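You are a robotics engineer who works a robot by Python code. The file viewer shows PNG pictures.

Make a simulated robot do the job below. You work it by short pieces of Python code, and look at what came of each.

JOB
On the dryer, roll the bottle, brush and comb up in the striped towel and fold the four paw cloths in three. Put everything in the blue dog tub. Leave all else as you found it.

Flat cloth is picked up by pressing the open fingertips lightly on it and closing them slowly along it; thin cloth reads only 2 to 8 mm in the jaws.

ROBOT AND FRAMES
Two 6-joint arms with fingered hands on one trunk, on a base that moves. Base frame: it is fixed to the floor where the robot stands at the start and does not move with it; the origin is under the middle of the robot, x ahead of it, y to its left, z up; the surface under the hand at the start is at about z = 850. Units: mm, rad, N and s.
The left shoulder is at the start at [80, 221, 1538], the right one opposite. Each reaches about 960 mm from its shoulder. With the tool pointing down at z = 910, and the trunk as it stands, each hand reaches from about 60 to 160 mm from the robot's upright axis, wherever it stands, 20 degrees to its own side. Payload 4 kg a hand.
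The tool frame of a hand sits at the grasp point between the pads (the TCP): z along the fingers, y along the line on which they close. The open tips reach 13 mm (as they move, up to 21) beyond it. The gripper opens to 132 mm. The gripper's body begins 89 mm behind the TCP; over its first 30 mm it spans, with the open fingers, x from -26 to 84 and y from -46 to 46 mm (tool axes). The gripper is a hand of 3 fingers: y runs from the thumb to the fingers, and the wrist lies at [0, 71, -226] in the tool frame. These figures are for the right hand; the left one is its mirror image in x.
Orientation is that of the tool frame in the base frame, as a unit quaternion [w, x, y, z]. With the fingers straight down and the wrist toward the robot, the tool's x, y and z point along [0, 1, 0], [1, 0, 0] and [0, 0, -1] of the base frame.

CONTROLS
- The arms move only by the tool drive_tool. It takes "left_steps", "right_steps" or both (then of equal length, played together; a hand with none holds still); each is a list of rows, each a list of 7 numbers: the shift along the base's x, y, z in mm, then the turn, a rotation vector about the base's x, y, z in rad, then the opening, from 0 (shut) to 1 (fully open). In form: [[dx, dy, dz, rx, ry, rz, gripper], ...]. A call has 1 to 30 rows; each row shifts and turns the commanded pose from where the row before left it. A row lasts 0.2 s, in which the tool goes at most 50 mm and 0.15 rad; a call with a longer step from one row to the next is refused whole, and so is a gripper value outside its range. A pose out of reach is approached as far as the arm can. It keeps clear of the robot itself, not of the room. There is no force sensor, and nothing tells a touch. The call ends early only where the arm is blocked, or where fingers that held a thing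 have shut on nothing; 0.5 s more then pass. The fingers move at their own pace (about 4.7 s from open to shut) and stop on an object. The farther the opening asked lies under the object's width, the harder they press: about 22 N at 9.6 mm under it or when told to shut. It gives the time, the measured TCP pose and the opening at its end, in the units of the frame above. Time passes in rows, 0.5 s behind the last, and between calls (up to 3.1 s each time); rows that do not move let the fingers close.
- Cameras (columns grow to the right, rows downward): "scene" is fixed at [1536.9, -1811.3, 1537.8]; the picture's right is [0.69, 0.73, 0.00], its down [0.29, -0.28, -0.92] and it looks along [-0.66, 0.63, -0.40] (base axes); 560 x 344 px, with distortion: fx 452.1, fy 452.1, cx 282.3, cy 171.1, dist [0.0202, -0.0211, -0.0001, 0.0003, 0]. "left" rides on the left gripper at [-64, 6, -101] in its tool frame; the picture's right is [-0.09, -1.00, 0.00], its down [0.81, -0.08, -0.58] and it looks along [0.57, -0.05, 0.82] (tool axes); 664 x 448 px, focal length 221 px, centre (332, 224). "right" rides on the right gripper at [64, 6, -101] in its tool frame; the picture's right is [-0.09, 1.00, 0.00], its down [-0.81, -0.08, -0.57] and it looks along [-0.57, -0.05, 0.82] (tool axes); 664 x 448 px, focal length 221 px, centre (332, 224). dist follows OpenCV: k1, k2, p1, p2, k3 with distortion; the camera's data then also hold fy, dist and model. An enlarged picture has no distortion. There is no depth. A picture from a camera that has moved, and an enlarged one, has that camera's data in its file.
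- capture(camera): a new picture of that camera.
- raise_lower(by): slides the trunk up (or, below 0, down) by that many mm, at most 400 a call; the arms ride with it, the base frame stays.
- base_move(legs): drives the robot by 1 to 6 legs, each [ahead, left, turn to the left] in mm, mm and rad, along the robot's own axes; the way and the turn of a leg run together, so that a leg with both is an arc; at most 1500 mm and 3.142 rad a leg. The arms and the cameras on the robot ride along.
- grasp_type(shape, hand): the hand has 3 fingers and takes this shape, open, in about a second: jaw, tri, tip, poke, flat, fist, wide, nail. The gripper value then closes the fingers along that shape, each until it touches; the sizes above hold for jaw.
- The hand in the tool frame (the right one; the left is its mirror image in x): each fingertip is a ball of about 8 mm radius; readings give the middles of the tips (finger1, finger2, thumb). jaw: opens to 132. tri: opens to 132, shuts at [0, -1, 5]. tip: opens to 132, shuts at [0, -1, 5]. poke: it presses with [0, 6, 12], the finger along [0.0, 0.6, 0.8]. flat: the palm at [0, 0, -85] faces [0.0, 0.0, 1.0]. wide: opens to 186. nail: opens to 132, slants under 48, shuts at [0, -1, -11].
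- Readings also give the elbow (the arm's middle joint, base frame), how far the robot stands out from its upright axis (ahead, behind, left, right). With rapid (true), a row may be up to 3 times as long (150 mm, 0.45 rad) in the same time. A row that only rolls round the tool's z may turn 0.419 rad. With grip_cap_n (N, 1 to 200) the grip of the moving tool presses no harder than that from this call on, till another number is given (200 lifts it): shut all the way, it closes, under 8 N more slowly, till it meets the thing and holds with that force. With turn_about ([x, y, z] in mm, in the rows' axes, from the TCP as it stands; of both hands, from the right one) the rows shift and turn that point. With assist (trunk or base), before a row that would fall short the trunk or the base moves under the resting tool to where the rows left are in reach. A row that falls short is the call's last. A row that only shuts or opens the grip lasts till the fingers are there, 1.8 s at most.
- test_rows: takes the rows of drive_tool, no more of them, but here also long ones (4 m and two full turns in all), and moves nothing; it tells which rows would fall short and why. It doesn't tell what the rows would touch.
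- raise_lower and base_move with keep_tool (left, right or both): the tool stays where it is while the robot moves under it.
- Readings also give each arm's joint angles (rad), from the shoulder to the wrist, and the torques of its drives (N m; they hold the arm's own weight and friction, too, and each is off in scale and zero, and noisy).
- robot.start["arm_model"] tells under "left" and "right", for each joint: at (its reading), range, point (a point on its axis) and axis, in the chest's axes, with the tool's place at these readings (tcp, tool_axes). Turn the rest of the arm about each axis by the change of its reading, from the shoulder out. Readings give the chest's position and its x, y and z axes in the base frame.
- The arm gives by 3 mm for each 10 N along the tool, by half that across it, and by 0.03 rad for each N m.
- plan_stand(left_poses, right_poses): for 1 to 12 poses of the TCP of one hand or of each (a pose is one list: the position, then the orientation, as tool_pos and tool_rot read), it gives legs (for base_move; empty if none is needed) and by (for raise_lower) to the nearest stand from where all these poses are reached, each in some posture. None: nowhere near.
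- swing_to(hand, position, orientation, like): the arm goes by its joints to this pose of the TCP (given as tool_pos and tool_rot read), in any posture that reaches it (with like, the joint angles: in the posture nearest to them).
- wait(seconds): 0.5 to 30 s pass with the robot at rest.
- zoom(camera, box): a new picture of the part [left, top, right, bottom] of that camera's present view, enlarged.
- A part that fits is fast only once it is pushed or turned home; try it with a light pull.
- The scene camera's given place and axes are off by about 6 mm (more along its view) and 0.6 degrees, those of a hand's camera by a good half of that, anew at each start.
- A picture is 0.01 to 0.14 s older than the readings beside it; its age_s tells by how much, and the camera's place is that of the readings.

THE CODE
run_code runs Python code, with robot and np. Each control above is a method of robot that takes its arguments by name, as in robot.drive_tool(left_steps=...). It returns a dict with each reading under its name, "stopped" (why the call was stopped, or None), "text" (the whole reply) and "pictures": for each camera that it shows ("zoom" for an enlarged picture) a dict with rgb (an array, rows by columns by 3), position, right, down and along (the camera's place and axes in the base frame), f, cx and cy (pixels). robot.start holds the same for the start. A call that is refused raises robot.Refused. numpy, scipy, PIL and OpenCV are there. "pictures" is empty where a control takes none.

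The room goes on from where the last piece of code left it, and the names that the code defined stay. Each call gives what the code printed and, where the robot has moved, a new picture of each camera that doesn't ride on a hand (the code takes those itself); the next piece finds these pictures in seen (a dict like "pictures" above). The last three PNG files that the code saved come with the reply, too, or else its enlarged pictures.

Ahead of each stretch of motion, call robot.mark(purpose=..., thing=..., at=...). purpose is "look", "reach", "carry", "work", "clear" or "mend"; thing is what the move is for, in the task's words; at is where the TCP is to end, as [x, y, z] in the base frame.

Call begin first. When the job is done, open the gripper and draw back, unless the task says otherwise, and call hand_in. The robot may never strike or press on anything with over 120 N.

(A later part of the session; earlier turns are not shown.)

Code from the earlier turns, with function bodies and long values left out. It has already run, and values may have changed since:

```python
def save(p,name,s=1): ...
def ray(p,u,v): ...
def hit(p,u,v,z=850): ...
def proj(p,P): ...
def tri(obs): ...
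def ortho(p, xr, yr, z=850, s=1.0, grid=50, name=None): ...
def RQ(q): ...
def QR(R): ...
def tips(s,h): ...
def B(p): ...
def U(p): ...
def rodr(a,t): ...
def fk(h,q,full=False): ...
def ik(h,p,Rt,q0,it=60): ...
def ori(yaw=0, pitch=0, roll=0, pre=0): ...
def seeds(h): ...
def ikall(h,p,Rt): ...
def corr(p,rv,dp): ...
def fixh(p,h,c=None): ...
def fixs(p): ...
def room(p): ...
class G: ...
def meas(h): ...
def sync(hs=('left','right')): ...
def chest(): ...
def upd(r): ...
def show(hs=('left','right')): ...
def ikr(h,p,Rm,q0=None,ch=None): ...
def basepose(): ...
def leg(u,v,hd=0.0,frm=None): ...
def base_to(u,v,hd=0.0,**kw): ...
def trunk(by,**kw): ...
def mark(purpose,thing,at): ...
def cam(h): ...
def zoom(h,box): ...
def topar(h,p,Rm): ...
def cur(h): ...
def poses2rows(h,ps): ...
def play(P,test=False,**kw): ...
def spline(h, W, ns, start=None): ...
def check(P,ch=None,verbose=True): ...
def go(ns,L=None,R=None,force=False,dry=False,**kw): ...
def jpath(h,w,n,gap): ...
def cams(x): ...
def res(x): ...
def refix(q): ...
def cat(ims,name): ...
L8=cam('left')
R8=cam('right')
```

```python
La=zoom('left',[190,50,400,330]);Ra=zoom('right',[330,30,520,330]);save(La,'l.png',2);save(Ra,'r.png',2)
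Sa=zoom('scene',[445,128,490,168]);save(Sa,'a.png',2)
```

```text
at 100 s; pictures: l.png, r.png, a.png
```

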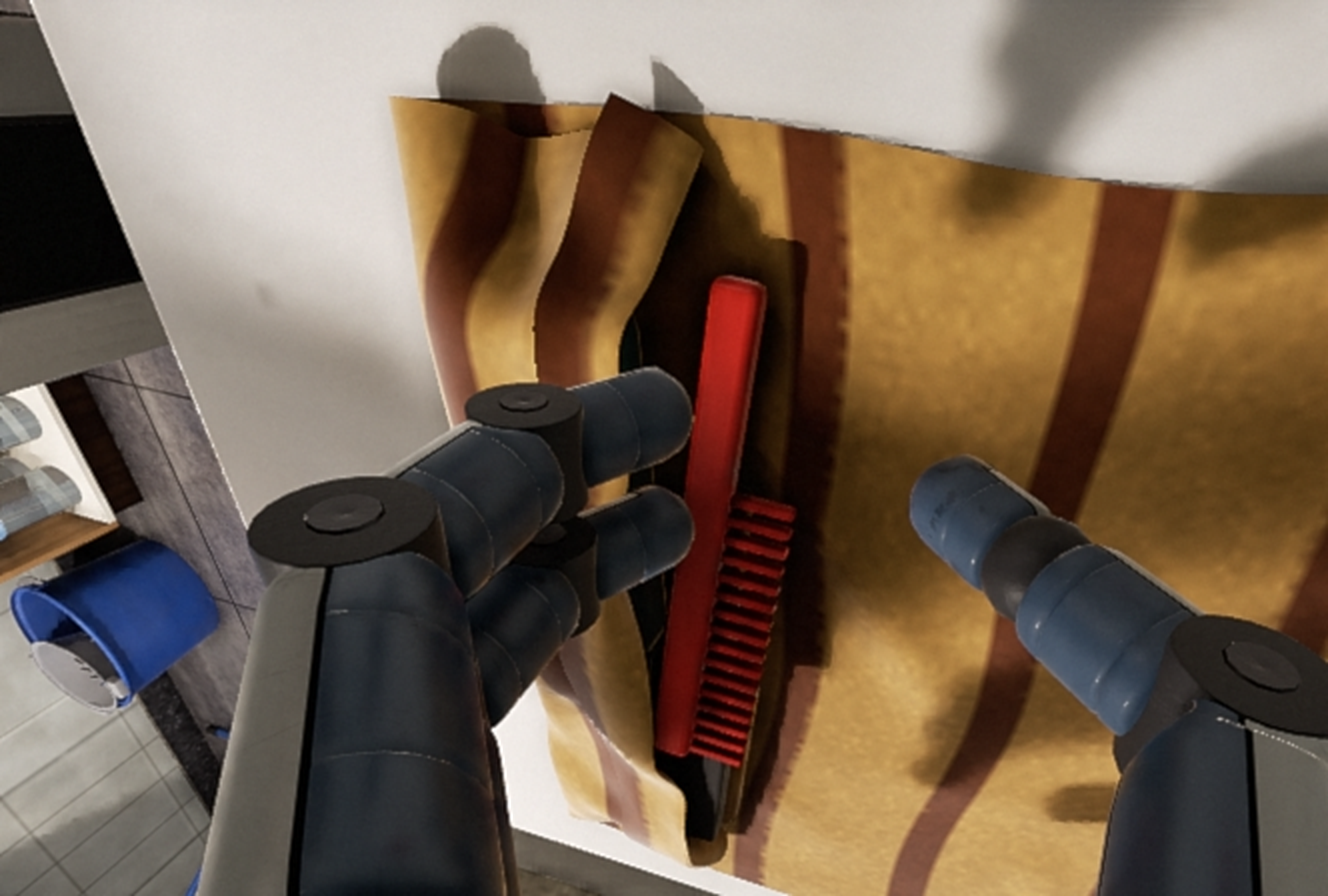

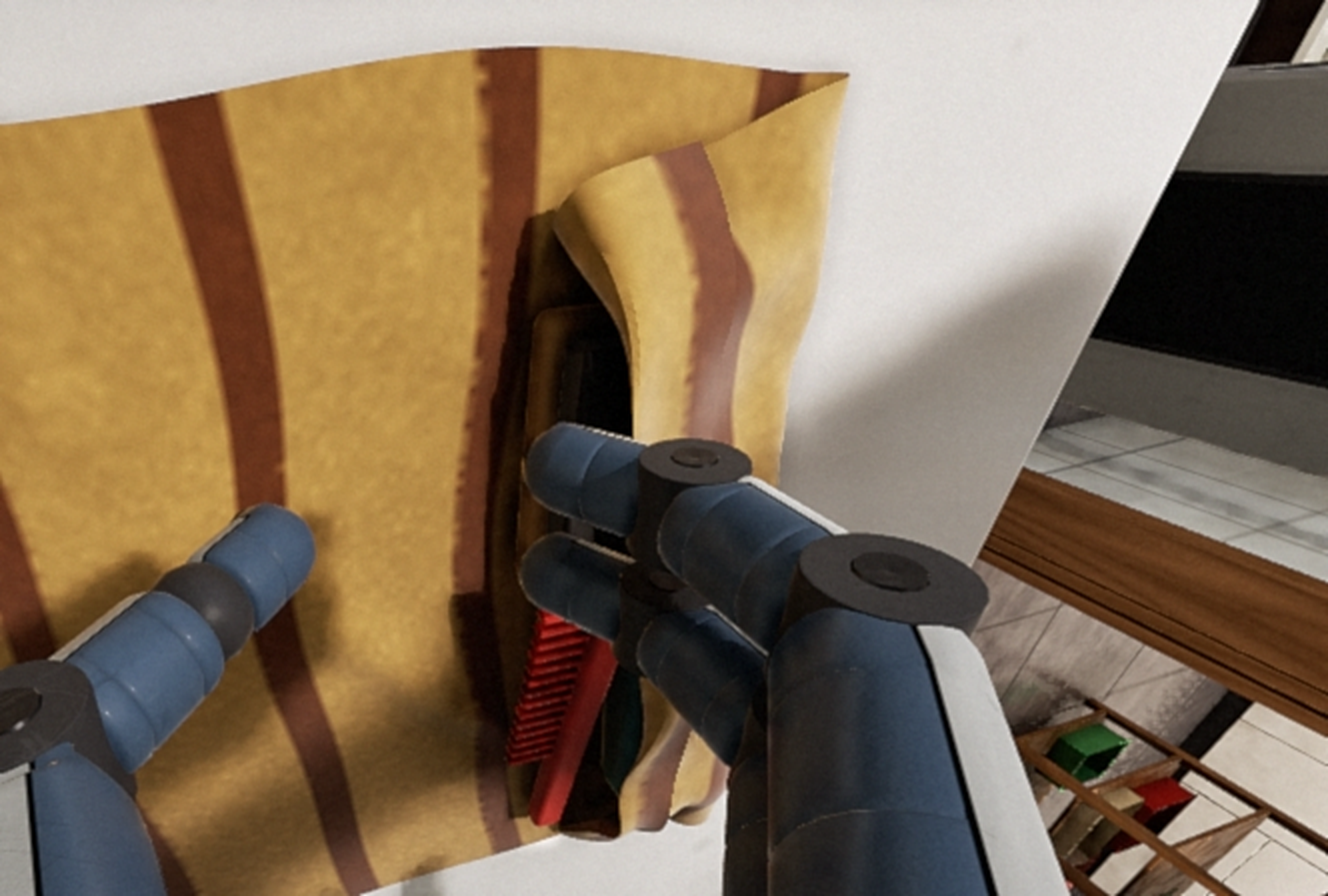

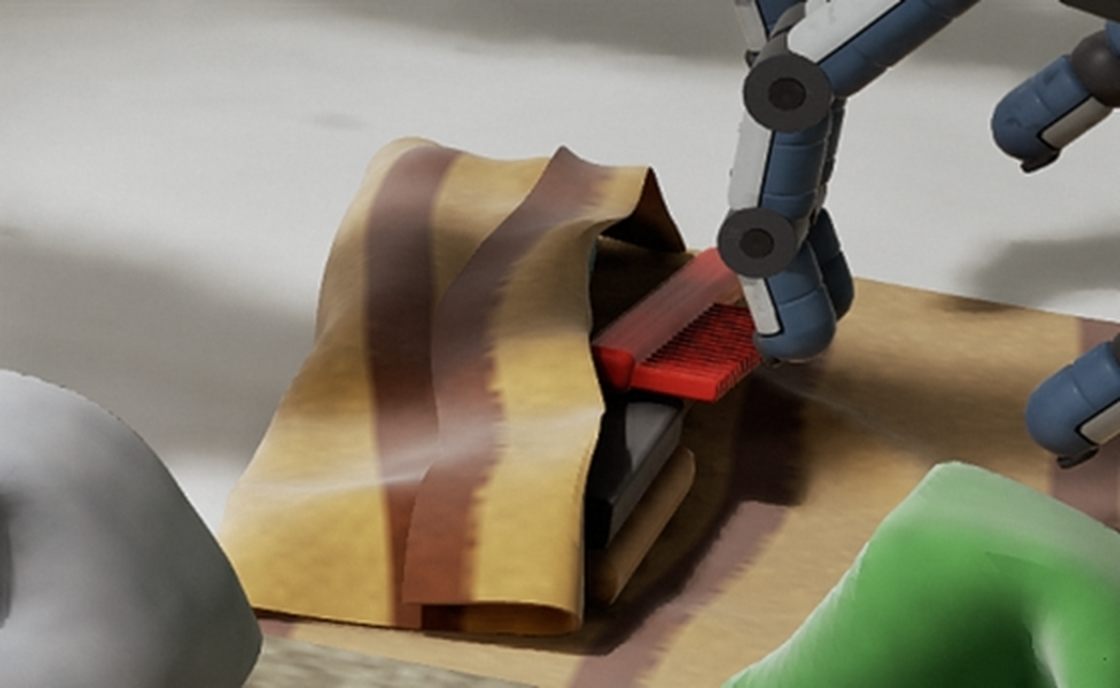

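```python
def T(*obs):
    X,e=tri([(p,u/s,v/s) for p,u,v,s in obs]); return np.r_[X,max(e)].round(1)
def curve(A,ptsA,sA,Bc,ptsB,sB):
    out=[]
    PB=np.array(ptsB,float)/sB
    for u,v in ptsA:
        o,d=ray(A,u/sA,v/sA); res=[]
        for i in range(len(PB)-1):
            ob,d1=ray(Bc,*PB[i]); _,d2=ray(Bc,*PB[i+1]); n=np.cross(d1,d2)
            t=(ob-o)@n/(d@n); X=o+t*d; w=X-ob
            if t>0 and np.cross(d1,w)@n>=0 and np.cross(w,d2)@n>=0: res.append(X.round(1).tolist())
        out.append(res); print((u,v),res)
    return out
print('L corner',T((La,611,94,2),(Sa,563,147,2)))
print('R corner',T((Ra,702,142,2),(Sa,405,603,2)))
print('apex L',T((La,702,149,2),(Sa,650,167,2)))
print('comb R',T((La,688,753,2),(Sa,630,352,2)),'teeth',T((La,740,765,2),(Sa,716,385,2)),'comb L',T((La,740,280,2),(Ra,545,822,2)))
print('near fold',hit(La,390/2,97/2,855),hit(Ra,850/2,73/2,854))
edgeS=[(563,147),(530,190),(480,250),(440,310),(432,380),(438,440),(412,520),(405,603)]
curve(La,[(580,170),(550,260),(535,330),(537,383),(556,650),(590,710)],2,Sa,edgeS,2)
curve(Ra,[(720,200),(752,290),(735,380),(735,435)],2,Sa,edgeS,2)
apexS=[(650,167),(635,210),(598,235),(590,300),(593,350),(605,410),(590,470),(582,540),(582,620)]
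curve(Ra,[(553,225),(600,300),(628,370),(633,430)],2,Sa,apexS,2)
curve(La,[(670,230),(630,310),(620,370),(628,595),(650,690)],2,Sa,apexS,2);
```

```text
L corner [ 702.  -243.1  867.7    8.4]
R corner [ 713.2 -525.   860.7    0.3]
apex L [ 723.8 -251.   869.8    8.4]
comb R [ 738.6 -421.2  887.3    0.8] teeth [ 756.7 -423.4  884.2    0.2] comb L [ 740.9 -277.4  862.6    0.4]
near fold [ 645.3 -250.4  855. ] [ 668.7 -534.8  854. ]
(580, 170) [[676.2, -265.7, 819.6]]
(550, 260) [[682.1, -284.1, 849.5]]
(535, 330) []
(537, 383) []
(556, 650) [[697.6, -386.2, 891.1]]
(590, 710) [[698.3, -427.5, 876.5]]
(720, 200) [[711.0, -513.4, 868.0]]
(752, 290) [[710.2, -495.9, 883.0]]
(735, 380) [[707.4, -473.6, 880.7]]
(735, 435) [[703.9, -458.0, 881.0]]
(553, 225) []
(600, 300) [[743.2, -496.7, 872.6]]
(628, 370) [[741.0, -482.8, 883.7]]
(633, 430) [[739.9, -468.9, 887.1]]
(670, 230) [[711.9, -274.3, 837.4]]
(630, 310) [[718.6, -284.6, 876.8], [715.9, -286.5, 871.1], [711.6, -289.4, 862.4]]
(620, 370) [[720.8, -295.1, 887.4]]
(628, 595) [[726.0, -351.1, 898.2], [724.8, -353.3, 895.8], [720.2, -361.3, 886.8]]
(650, 690) [[725.8, -398.2, 885.8]]
at 100 s; pictures: none, as the robot has not moved
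```

```python
def at_tip(tip,yaw,pitch,gap,which='f',roll=0):
    o=np.array([0,gap/2+8,5.0]) if which=='f' else np.array([0,-(gap/2+8.5),4.0])
    return list(np.array(tip,float)-ori(yaw,pitch,roll)@o)+[yaw,pitch,roll,gap]
mark('work','striped towel',(800,-330,905))
go([8,3],L=[at_tip((686,-330,915),-180,14,64),at_tip((686,-330,891.5),-180,14,64)],R=[at_tip((692,-464,912),180,14,64),at_tip((692,-464,885.5),180,14,64)]); show()
go([5,4,3,3],L=[at_tip((722,-330,892),-180,14,64),at_tip((748,-330,890),-180,12,64),at_tip((772,-330,882),-180,10,64),at_tip((795,-325,905),-180,8,64)],
   R=[at_tip((724,-464,887.5),180,14,64),at_tip((755,-464,887),180,12,64),at_tip((778,-464,874),180,10,64),at_tip((800,-468,900),180,8,64)]); show()
L8=cam('left');R8=cam('right');save(L8,'l.png',1.3);save(R8,'r.png',1.3)
Sa=zoom('scene',[440,125,495,170]);save(Sa,'a.png',1.8)
```

```text
t 102.9 chest [ 147.  -383.7 1352.6] head -0.1
left pos [ 723.5 -330.   906.1] err [-0.1  0.   0.1] ang 0.1 gap 63.8 q [-0.4  0.1  0.   1.9 -0.4 -1.2 -2.7] tips [[686.3, -318.1, 890.9], [686.7, -342.1, 891.0], [764.6, -329.7, 912.2]]
right pos [ 729.4 -463.8  899.5] err [-0.2  0.2 -0.5] ang 0.2 gap 63.4 q [-0.4  0.1  0.   1.9 -0.3 -1.1 -2.8] tips [[691.7, -475.8, 884.5], [692.4, -451.1, 885.5], [770.5, -463.1, 905.7]]
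t 106.5 chest [ 148.3 -383.7 1352.6] head -0.1
left pos [ 834.3 -324.6  915. ] err [ 0.4  0.4 -0.5] ang 0.2 gap 64.0 q [-0.3  0.5  0.   1.5 -0.2 -1.2 -2.8] tips [[795.7, -312.6, 903.9], [796.0, -336.6, 904.0], [875.9, -324.4, 916.6]]
right pos [ 838.6 -467.6  910.1] err [-0.3  0.4 -0.4] ang 0.2 gap 63.6 q [-0.3  0.4  0.   1.5 -0.2 -1.1 -2.9] tips [[799.7, -479.6, 899.0], [799.5, -455.0, 900.0], [880.2, -466.9, 912.0]]
at 106 s; pictures: scene, l.png, r.png, a.png
```

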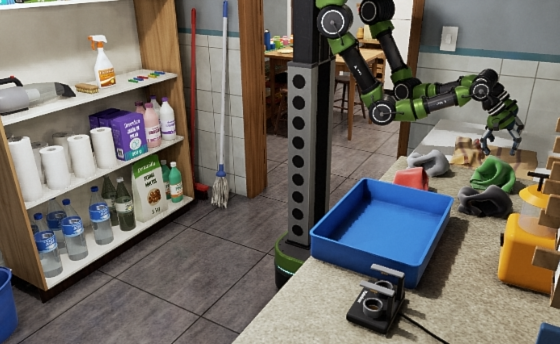

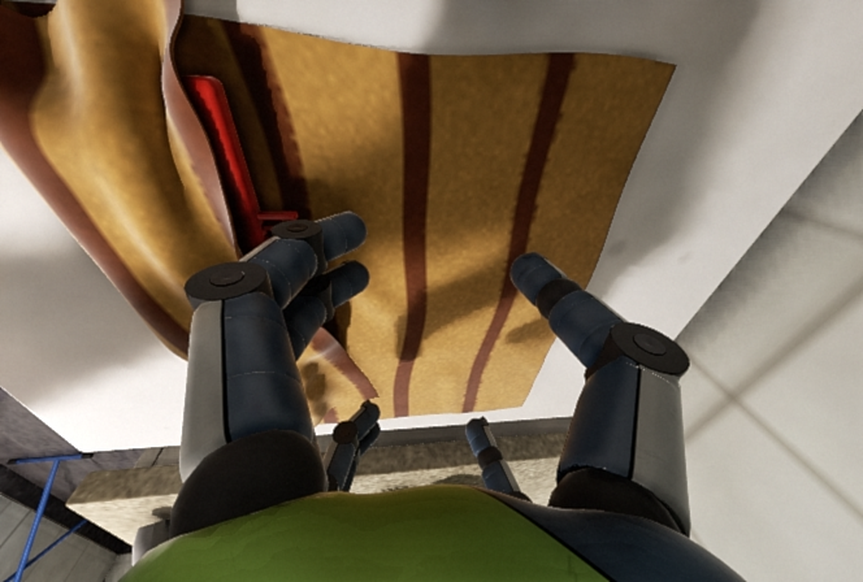

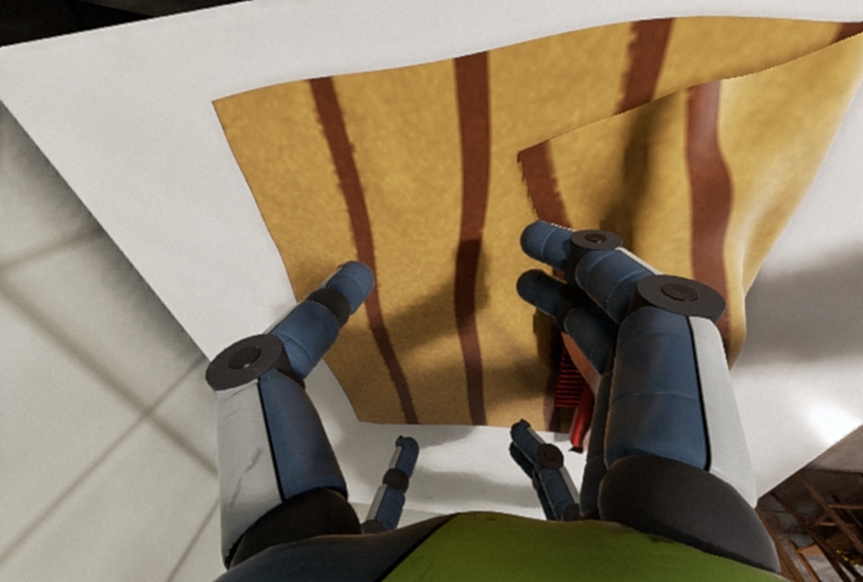

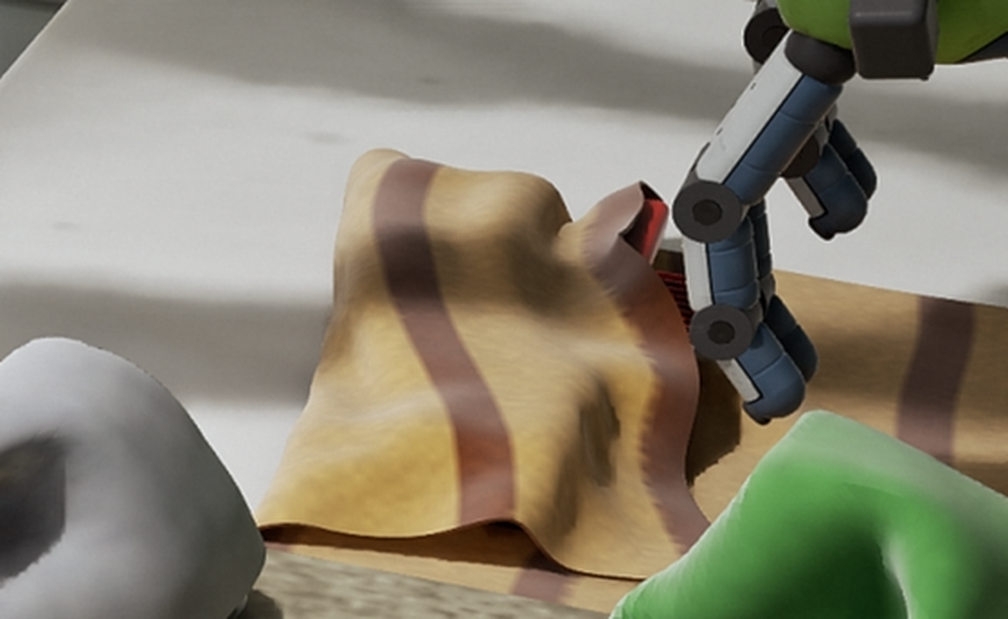

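```python
a=ortho(L8,(640,1020),(-560,-220),z=852,s=2,grid=20); b=ortho(R8,(640,1020),(-560,-220),z=852,s=2,grid=20); cat([a,b],'a.png')
La=zoom('left',[60,0,330,320]);Ra=zoom('right',[380,90,520,370]);save(La,'l.png',1.5);save(Ra,'r.png',1.5)
```

```text
at 106 s; pictures: a.png, l.png, r.png
```

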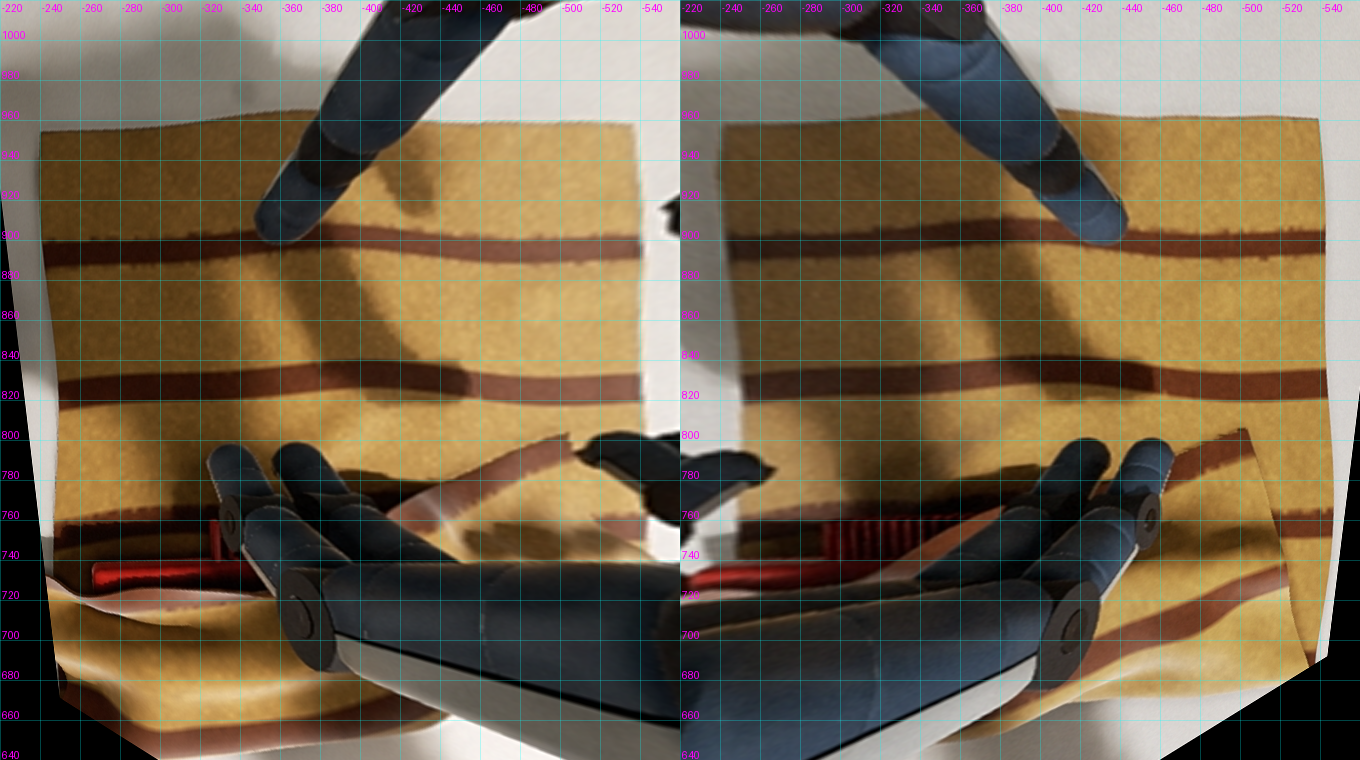

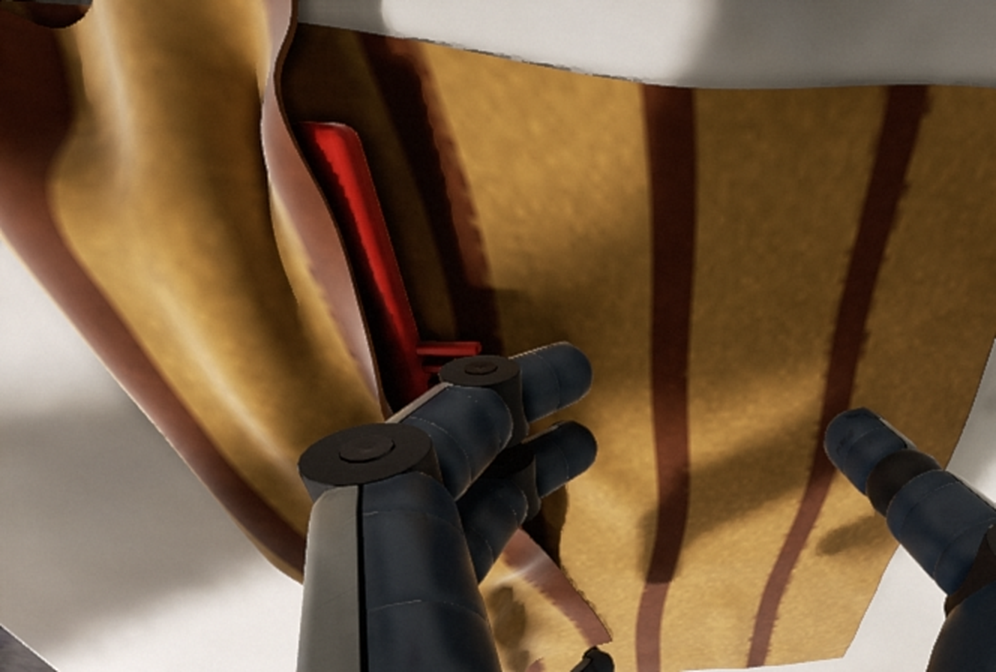

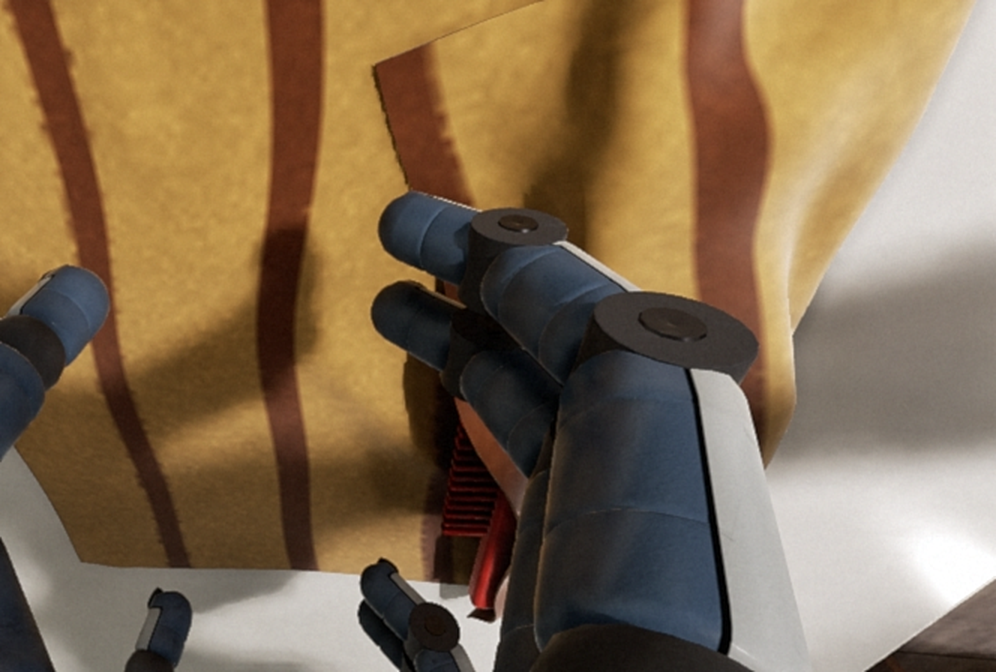

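```python
print('comb L',T((La,330,125,1.5),(Ra,482,613,1.5)),'teeth',T((La,480,348,1.5),(Ra,442,533,1.5)))
print('FL',T((L8,675,65,1.3),(R8,361,422,1.3)),'FR',T((L8,523,405,1.3),(R8,213,101,1.3)))
P=go([8,3,1],L=[[932,-305,890,-180,-2,0,40],[932,-305,861.8],[]],R=[[934,-478,890,180,-2,0,40],[934,-478,861.8],[]],dry=True)
```

```text
comb L [ 742.8 -265.7  875.4    0.7] teeth [ 766.2 -319.7  870.6    0.3]
FL [ 954.5 -240.   852.1    0.6] FR [ 962.  -538.9  849.3    0. ]
left rows 12 step 18.8 rot 0.032 dq 0.15 qend [-0.22, 0.93, 0.0, 0.55, -0.18, -0.83, -2.85]  []
right rows 12 step 17.8 rot 0.032 dq 0.15 qend [-0.19, 0.92, 0.0, 0.56, -0.16, -0.84, -2.88]  []
at 106 s; pictures: none, as the robot has not moved
```

```python
mark('reach','striped towel',(926,-305,862))
go([7,3,1],L=[[926,-305,886,-180,-2,0,42],[926,-305,861.8],[]],R=[[928,-478,886,180,-2,0,42],[928,-478,861.8],[]]); show()
mark('work','striped towel',(660,-305,875))
go([10,2],L=[[910,-305,862,None,None,None,0],[]],R=[[912,-478,862,None,None,None,0],[]]); show()
L8=zoom('left',[200,120,480,340]);R8=zoom('right',[190,120,470,340]);save(L8,'l.png',1.3);save(R8,'r.png',1.3)
```

```text
t 109.4 chest [ 146.8 -383.8 1352.8] head -0.1
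left pos [ 928.  -305.   865.4] err [2.  0.  3.6] ang 0.7 gap 40.7 q [-0.2  0.9  0.   0.7 -0.2 -0.9 -2.9] tips [[898.2, -293.0, 861.2], [899.3, -317.3, 860.2], [956.5, -304.3, 860.5]]
right pos [ 929.4 -478.   865.4] err [ 1.4 -0.   3.6] ang 0.8 gap 40.7 q [-0.2  0.9  0.   0.7 -0.2 -0.9 -2.9] tips [[899.8, -489.6, 859.9], [900.9, -466.6, 859.9], [958.6, -478.1, 860.5]]
t 112.5 chest [ 148.9 -383.8 1352.6] head -0.1
left pos [ 910.5 -304.7  862.4] err [0.5 0.3 0.4] ang 0.2 gap 5.3 q [-0.2  0.8  0.   0.8 -0.2 -1.  -2.9] tips [[906.1, -293.0, 859.1], [905.0, -316.5, 859.5], [915.6, -305.3, 861.6]]
right pos [ 912.3 -477.4  862.6] err [0.3 0.6 0.6] ang 0.3 gap 8.4 q [-0.2  0.8  0.   0.8 -0.2 -1.  -2.9] tips [[904.9, -488.6, 859.9], [906.6, -466.2, 860.4], [917.2, -476.9, 862.2]]
at 113 s; pictures: scene, l.png, r.png
```

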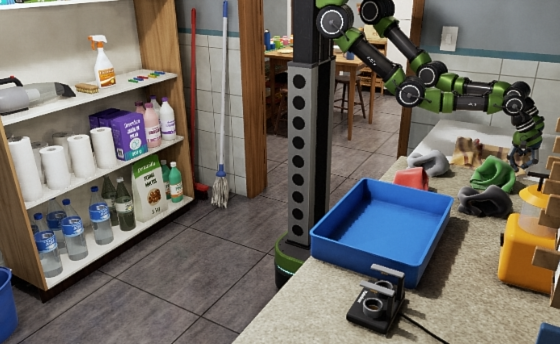

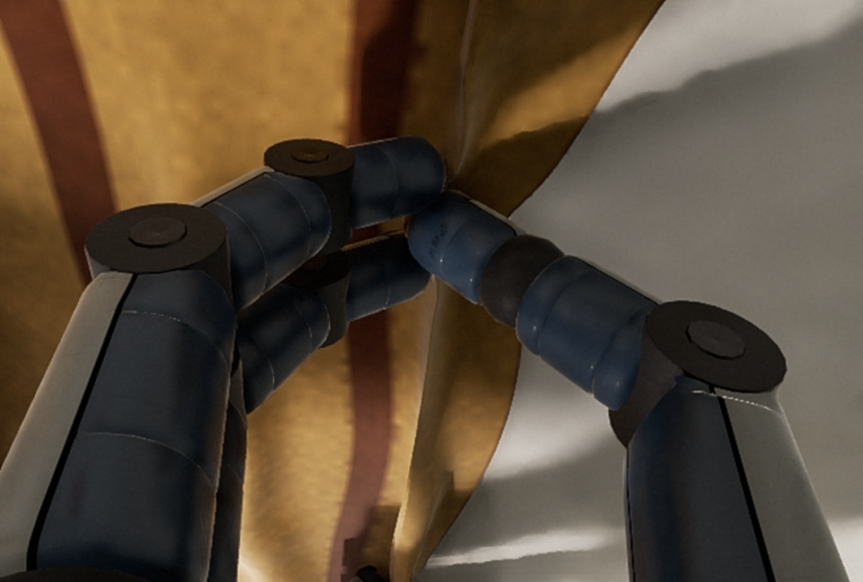

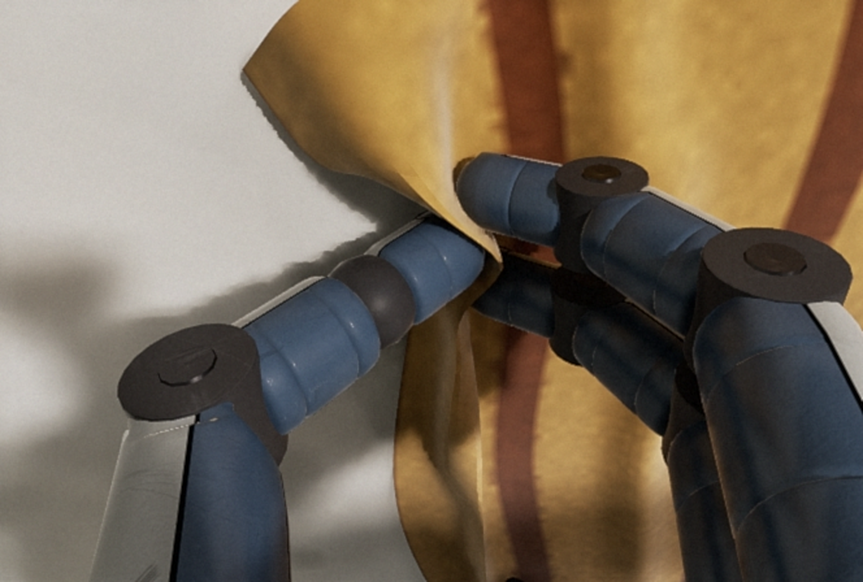

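```python
go([5,5],L=[[888,-305,912,None,3],[828,-305,968,None,8]],R=[[890,-478,912,None,3],[830,-477,968,None,8]]); show()
L8=cam('left');R8=cam('right');save(L8,'l.png',1.3);save(R8,'r.png',1.3)
Sa=zoom('scene',[430,105,530,175]);save(Sa,'a.png',1.8)
```

```text
t 115.0 chest [ 148.3 -383.7 1352.6] head -0.1
left pos [ 828.4 -304.7  967.5] err [ 0.4  0.3 -0.5] ang 0.3 gap 5.3 q [-0.3  0.5  0.   1.6 -0.2 -1.3 -2.9] tips [[824.7, -293.0, 963.6], [823.5, -316.5, 963.6], [832.6, -304.1, 968.4]]
right pos [ 830.2 -477.5  967.1] err [ 0.2 -0.5 -0.9] ang 0.2 gap 8.1 q [-0.2  0.5  0.   1.6 -0.2 -1.3 -2.9] tips [[823.4, -488.6, 963.2], [825.0, -466.2, 963.9], [835.1, -477.0, 967.6]]
at 115 s; pictures: scene, l.png, r.png, a.png
```

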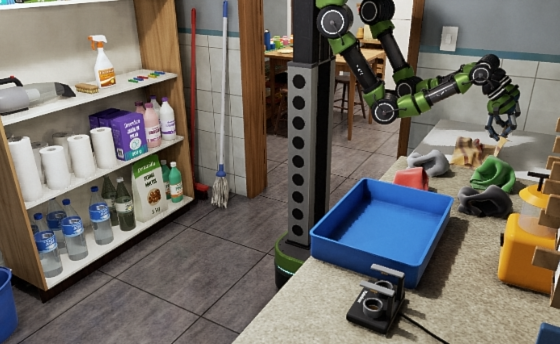

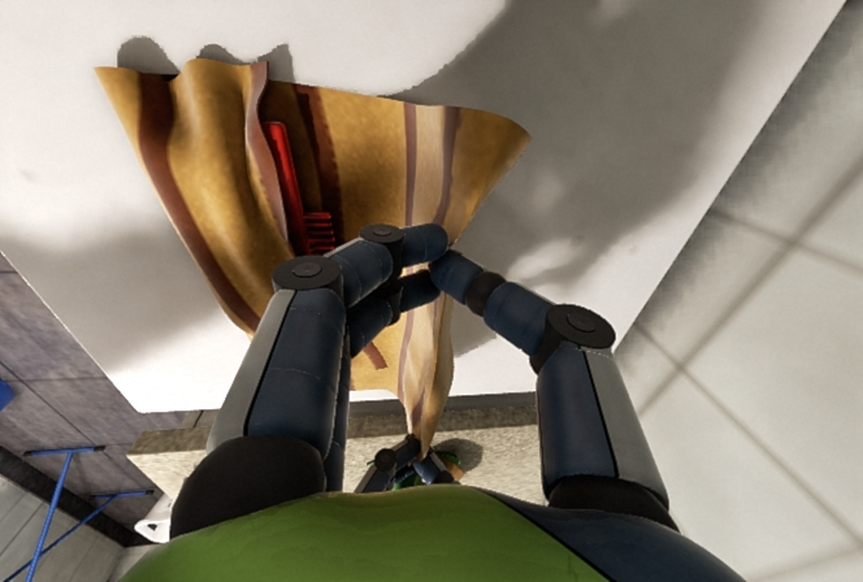

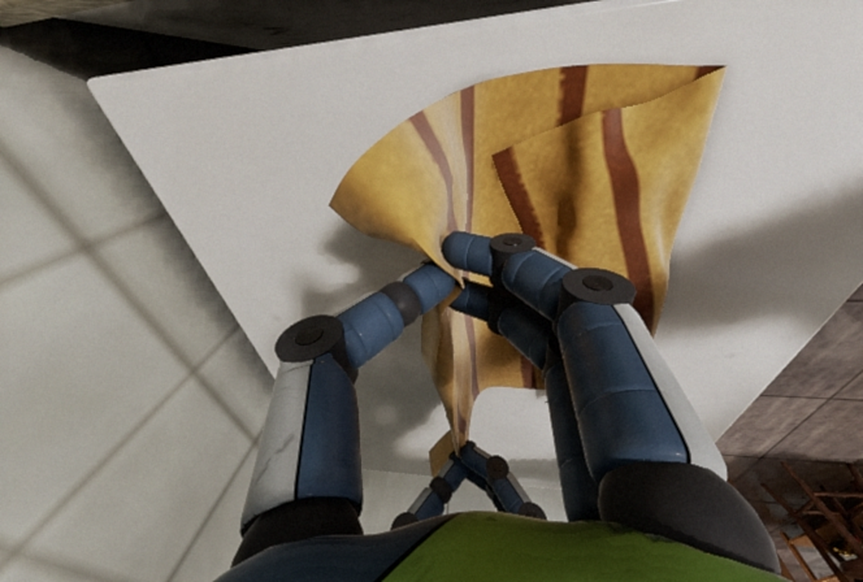

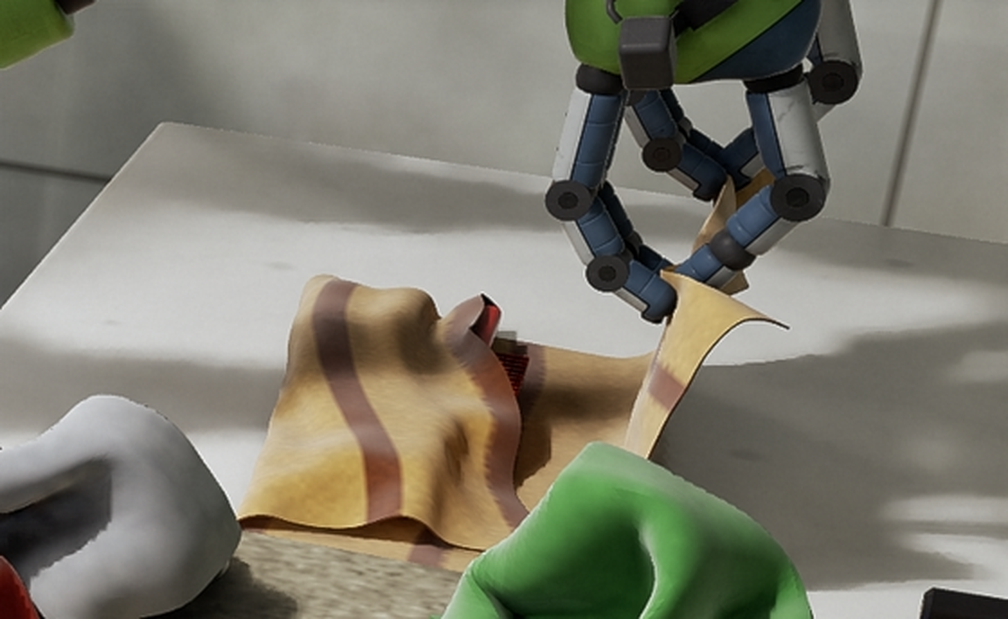

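```python
go([4,5,5],L=[[768,-305,1000,None,12],[695,-305,978,None,20],[636,-305,896,None,28]],R=[[770,-477,1000,None,12],[697,-477,978,None,20],[638,-477,896,None,28]]); show()
L8=cam('left');R8=cam('right');save(L8,'l.png',1.3);save(R8,'r.png',1.3)
Sa=zoom('scene',[410,110,500,175]);save(Sa,'a.png',1.8)
```

```text
t 118.7 chest [ 145.6 -383.6 1352.6] head -0.1
left pos [ 636.3 -304.4  895.9] err [ 0.3  0.6 -0.1] ang 0.1 gap 5.5 q [-0.5 -0.2  0.   2.2 -0.6 -0.9 -2.5] tips [[634.1, -292.7, 890.9], [632.9, -316.1, 890.6], [639.8, -303.8, 898.1]]
right pos [ 638.  -476.5  895.3] err [ 0.   0.5 -0.7] ang 0.2 gap 8.1 q [-0.5 -0.3  0.   2.2 -0.6 -0.9 -2.5] tips [[632.9, -487.7, 889.3], [634.2, -465.3, 890.5], [642.5, -476.0, 897.4]]
at 119 s; pictures: scene, l.png, r.png, a.png
```

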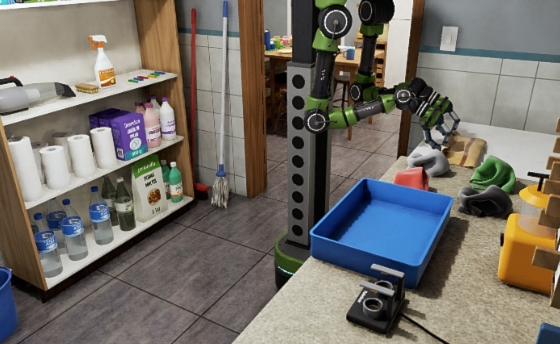

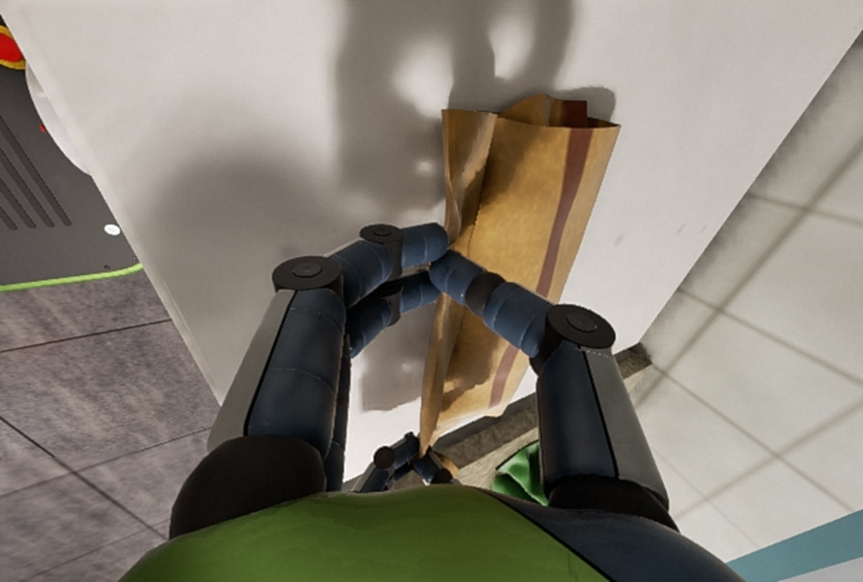

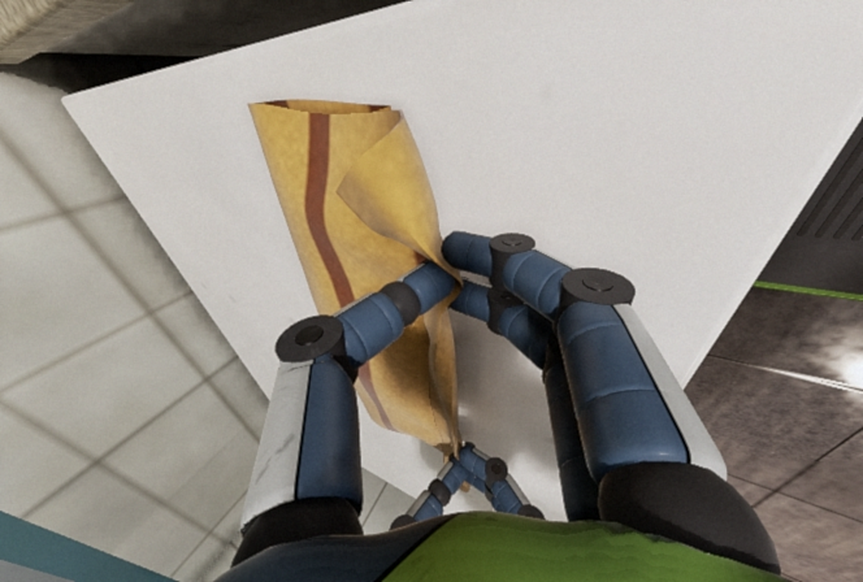

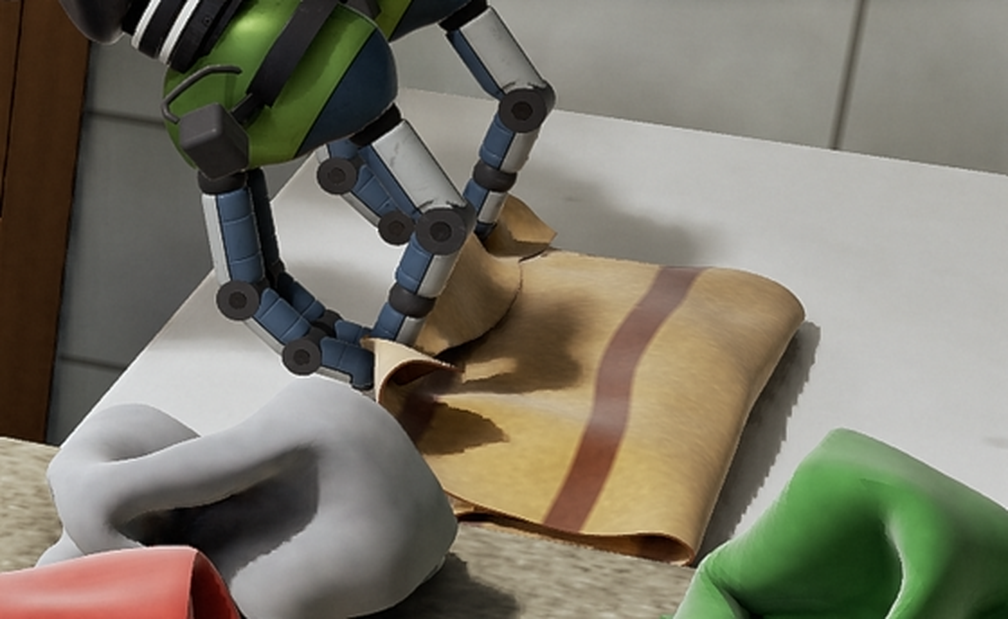

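```python
a=ortho(L8,(560,820),(-560,-220),z=862,s=2,grid=20); b=ortho(R8,(560,820),(-560,-220),z=862,s=2,grid=20); cat([a,b],'a.png')
La=zoom('left',[300,50,500,200]);Ra=zoom('right',[170,50,370,200]);save(La,'l.png',1.5);save(Ra,'r.png',1.5)
```

```text
at 119 s; pictures: a.png, l.png, r.png
```

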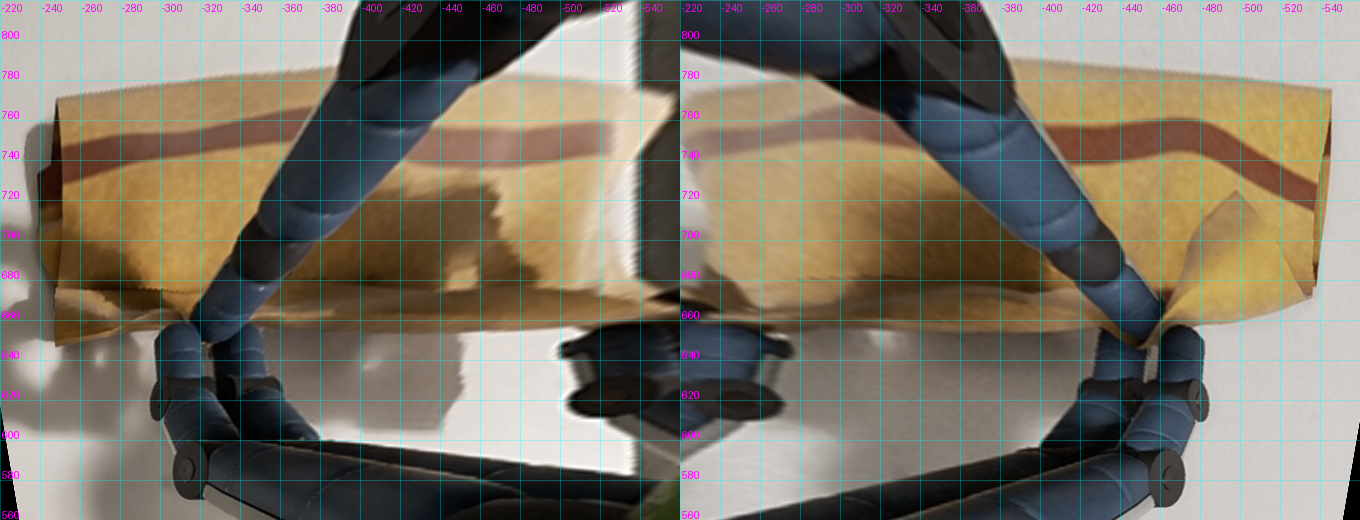

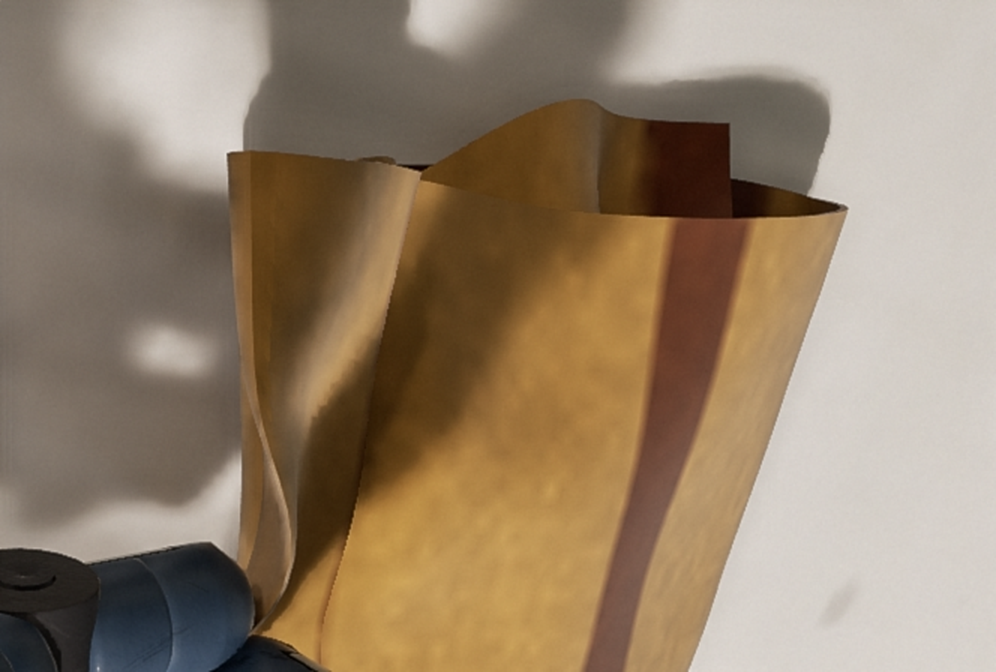

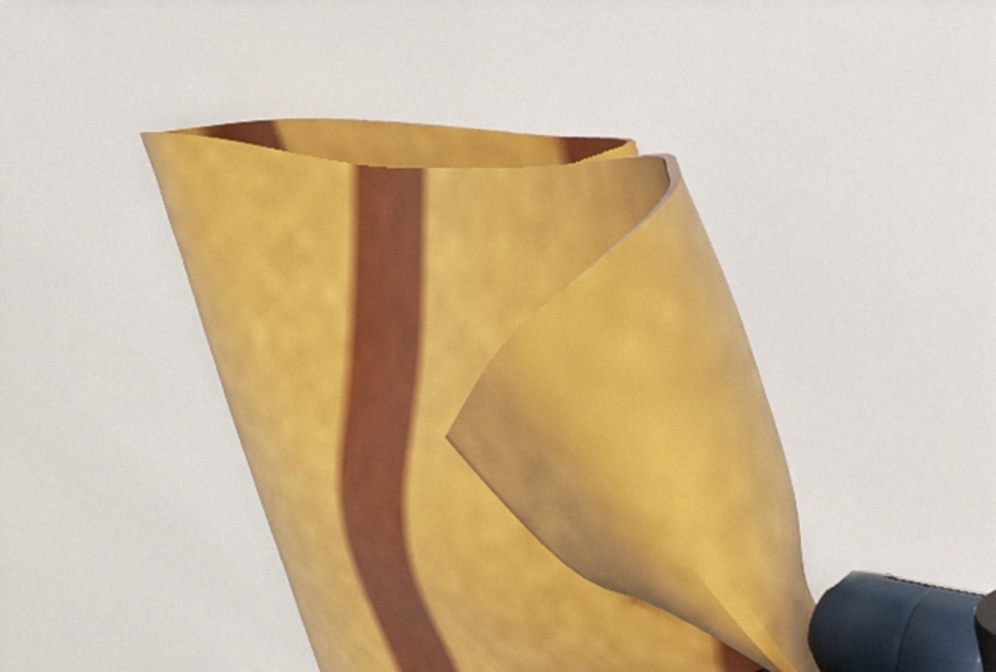

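```python
go([4],L=[[616,-305,874,None,26]],R=[[618,-477,874,None,26]])
mark('clear','striped towel',(640,-330,935))
go([3,3,6],L=[[606,-305,872,None,20,None,16],[590,-305,874,None,10,None,32],[610,-320,935,None,4,None,66]],R=[[608,-477,872,None,20,None,16],[592,-477,874,None,10,None,32],[612,-470,935,None,4,None,66]]); show()
L8=cam('left');R8=cam('right');save(L8,'l.png',1.3);save(R8,'r.png',1.3)
Sa=zoom('scene',[420,120,490,172]);save(Sa,'a.png',1.8)
```

```text
t 123.1 chest [ 146.3 -383.7 1352.6] head -0.1
left pos [ 609.9 -319.8  934.4] err [-0.1  0.2 -0.6] ang 0.1 gap 66.0 q [-0.5  0.   0.   2.2 -0.3 -1.5 -2.8] tips [[569.8, -307.4, 926.9], [568.9, -331.6, 926.3], [652.0, -319.7, 931.8]]
right pos [ 611.4 -470.8  934.3] err [-0.6 -0.8 -0.7] ang 0.3 gap 65.6 q [-0.4 -0.   0.   2.2 -0.3 -1.5 -2.8] tips [[570.7, -482.0, 926.7], [570.8, -459.1, 925.0], [654.0, -470.6, 932.8]]
at 123 s; pictures: scene, l.png, r.png, a.png
```

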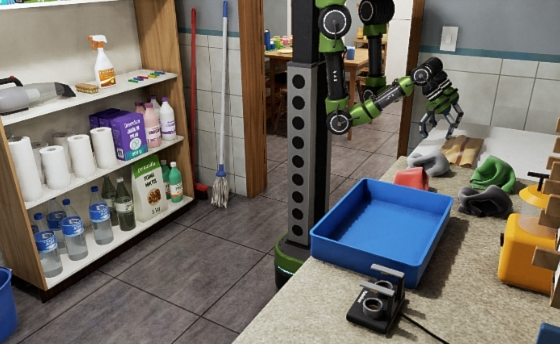

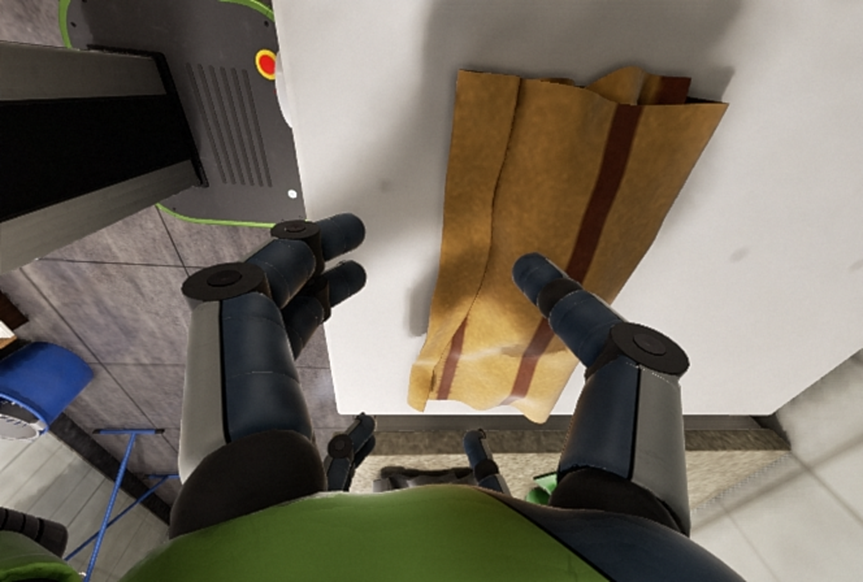

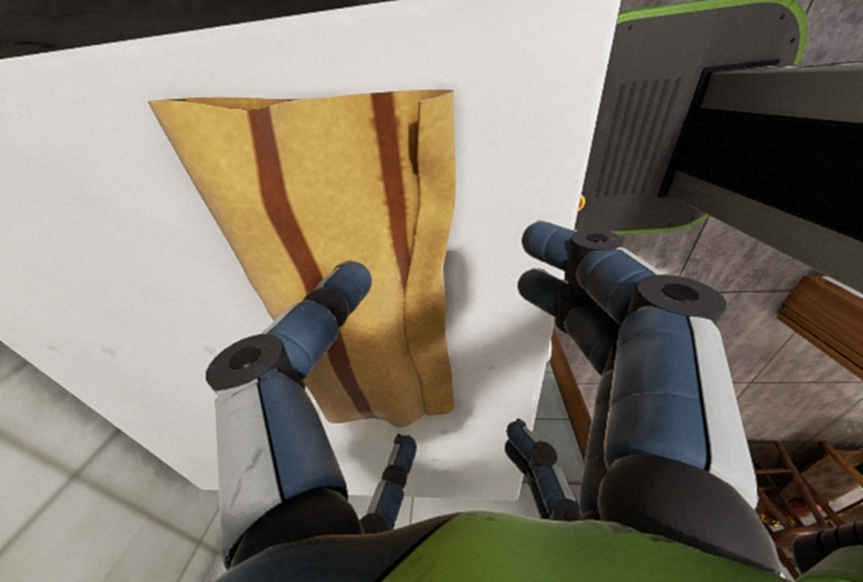

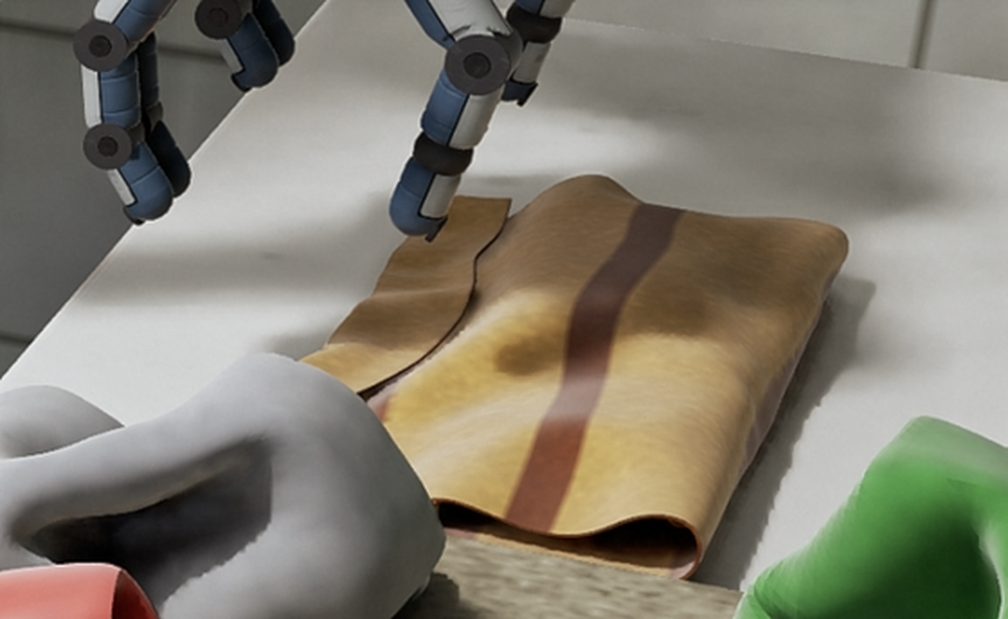

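```python
a=ortho(L8,(560,820),(-570,-210),z=860,s=2,grid=20); b=ortho(R8,(560,820),(-570,-210),z=860,s=2,grid=20); cat([a,b],'a.png')
La=zoom('left',[330,30,580,200]);Ra=zoom('right',[210,240,380,350]);save(La,'l.png',1.6);save(Ra,'r.png',1.6)
stripeS=[(660,207),(645,250),(600,310),(585,370),(560,440),(532,525)]
curve(L8,[(627,105),(612,170),(595,230),(580,275),(543,340),(520,390)],1.3,Sa,stripeS,1.8)
curve(R8,[(260,110),(267,160),(272,210),(295,255),(315,285),(345,375),(365,412)],1.3,Sa,stripeS,1.8);
```

```text
(627, 105) []
(612, 170) []
(595, 230) [[704.8, -315.0, 886.1]]
(580, 275) [[707.2, -345.4, 887.8]]
(543, 340) [[704.2, -407.9, 884.6]]
(520, 390) [[709.9, -483.9, 875.9]]
(260, 110) []
(267, 160) [[711.1, -512.1, 869.1]]
(272, 210) [[711.3, -488.1, 882.6]]
(295, 255) [[709.2, -458.6, 882.2]]
(315, 285) [[706.4, -432.8, 878.4]]
(345, 375) [[706.6, -346.0, 886.5]]
(365, 412) []
at 123 s; pictures: a.png, l.png, r.png
```

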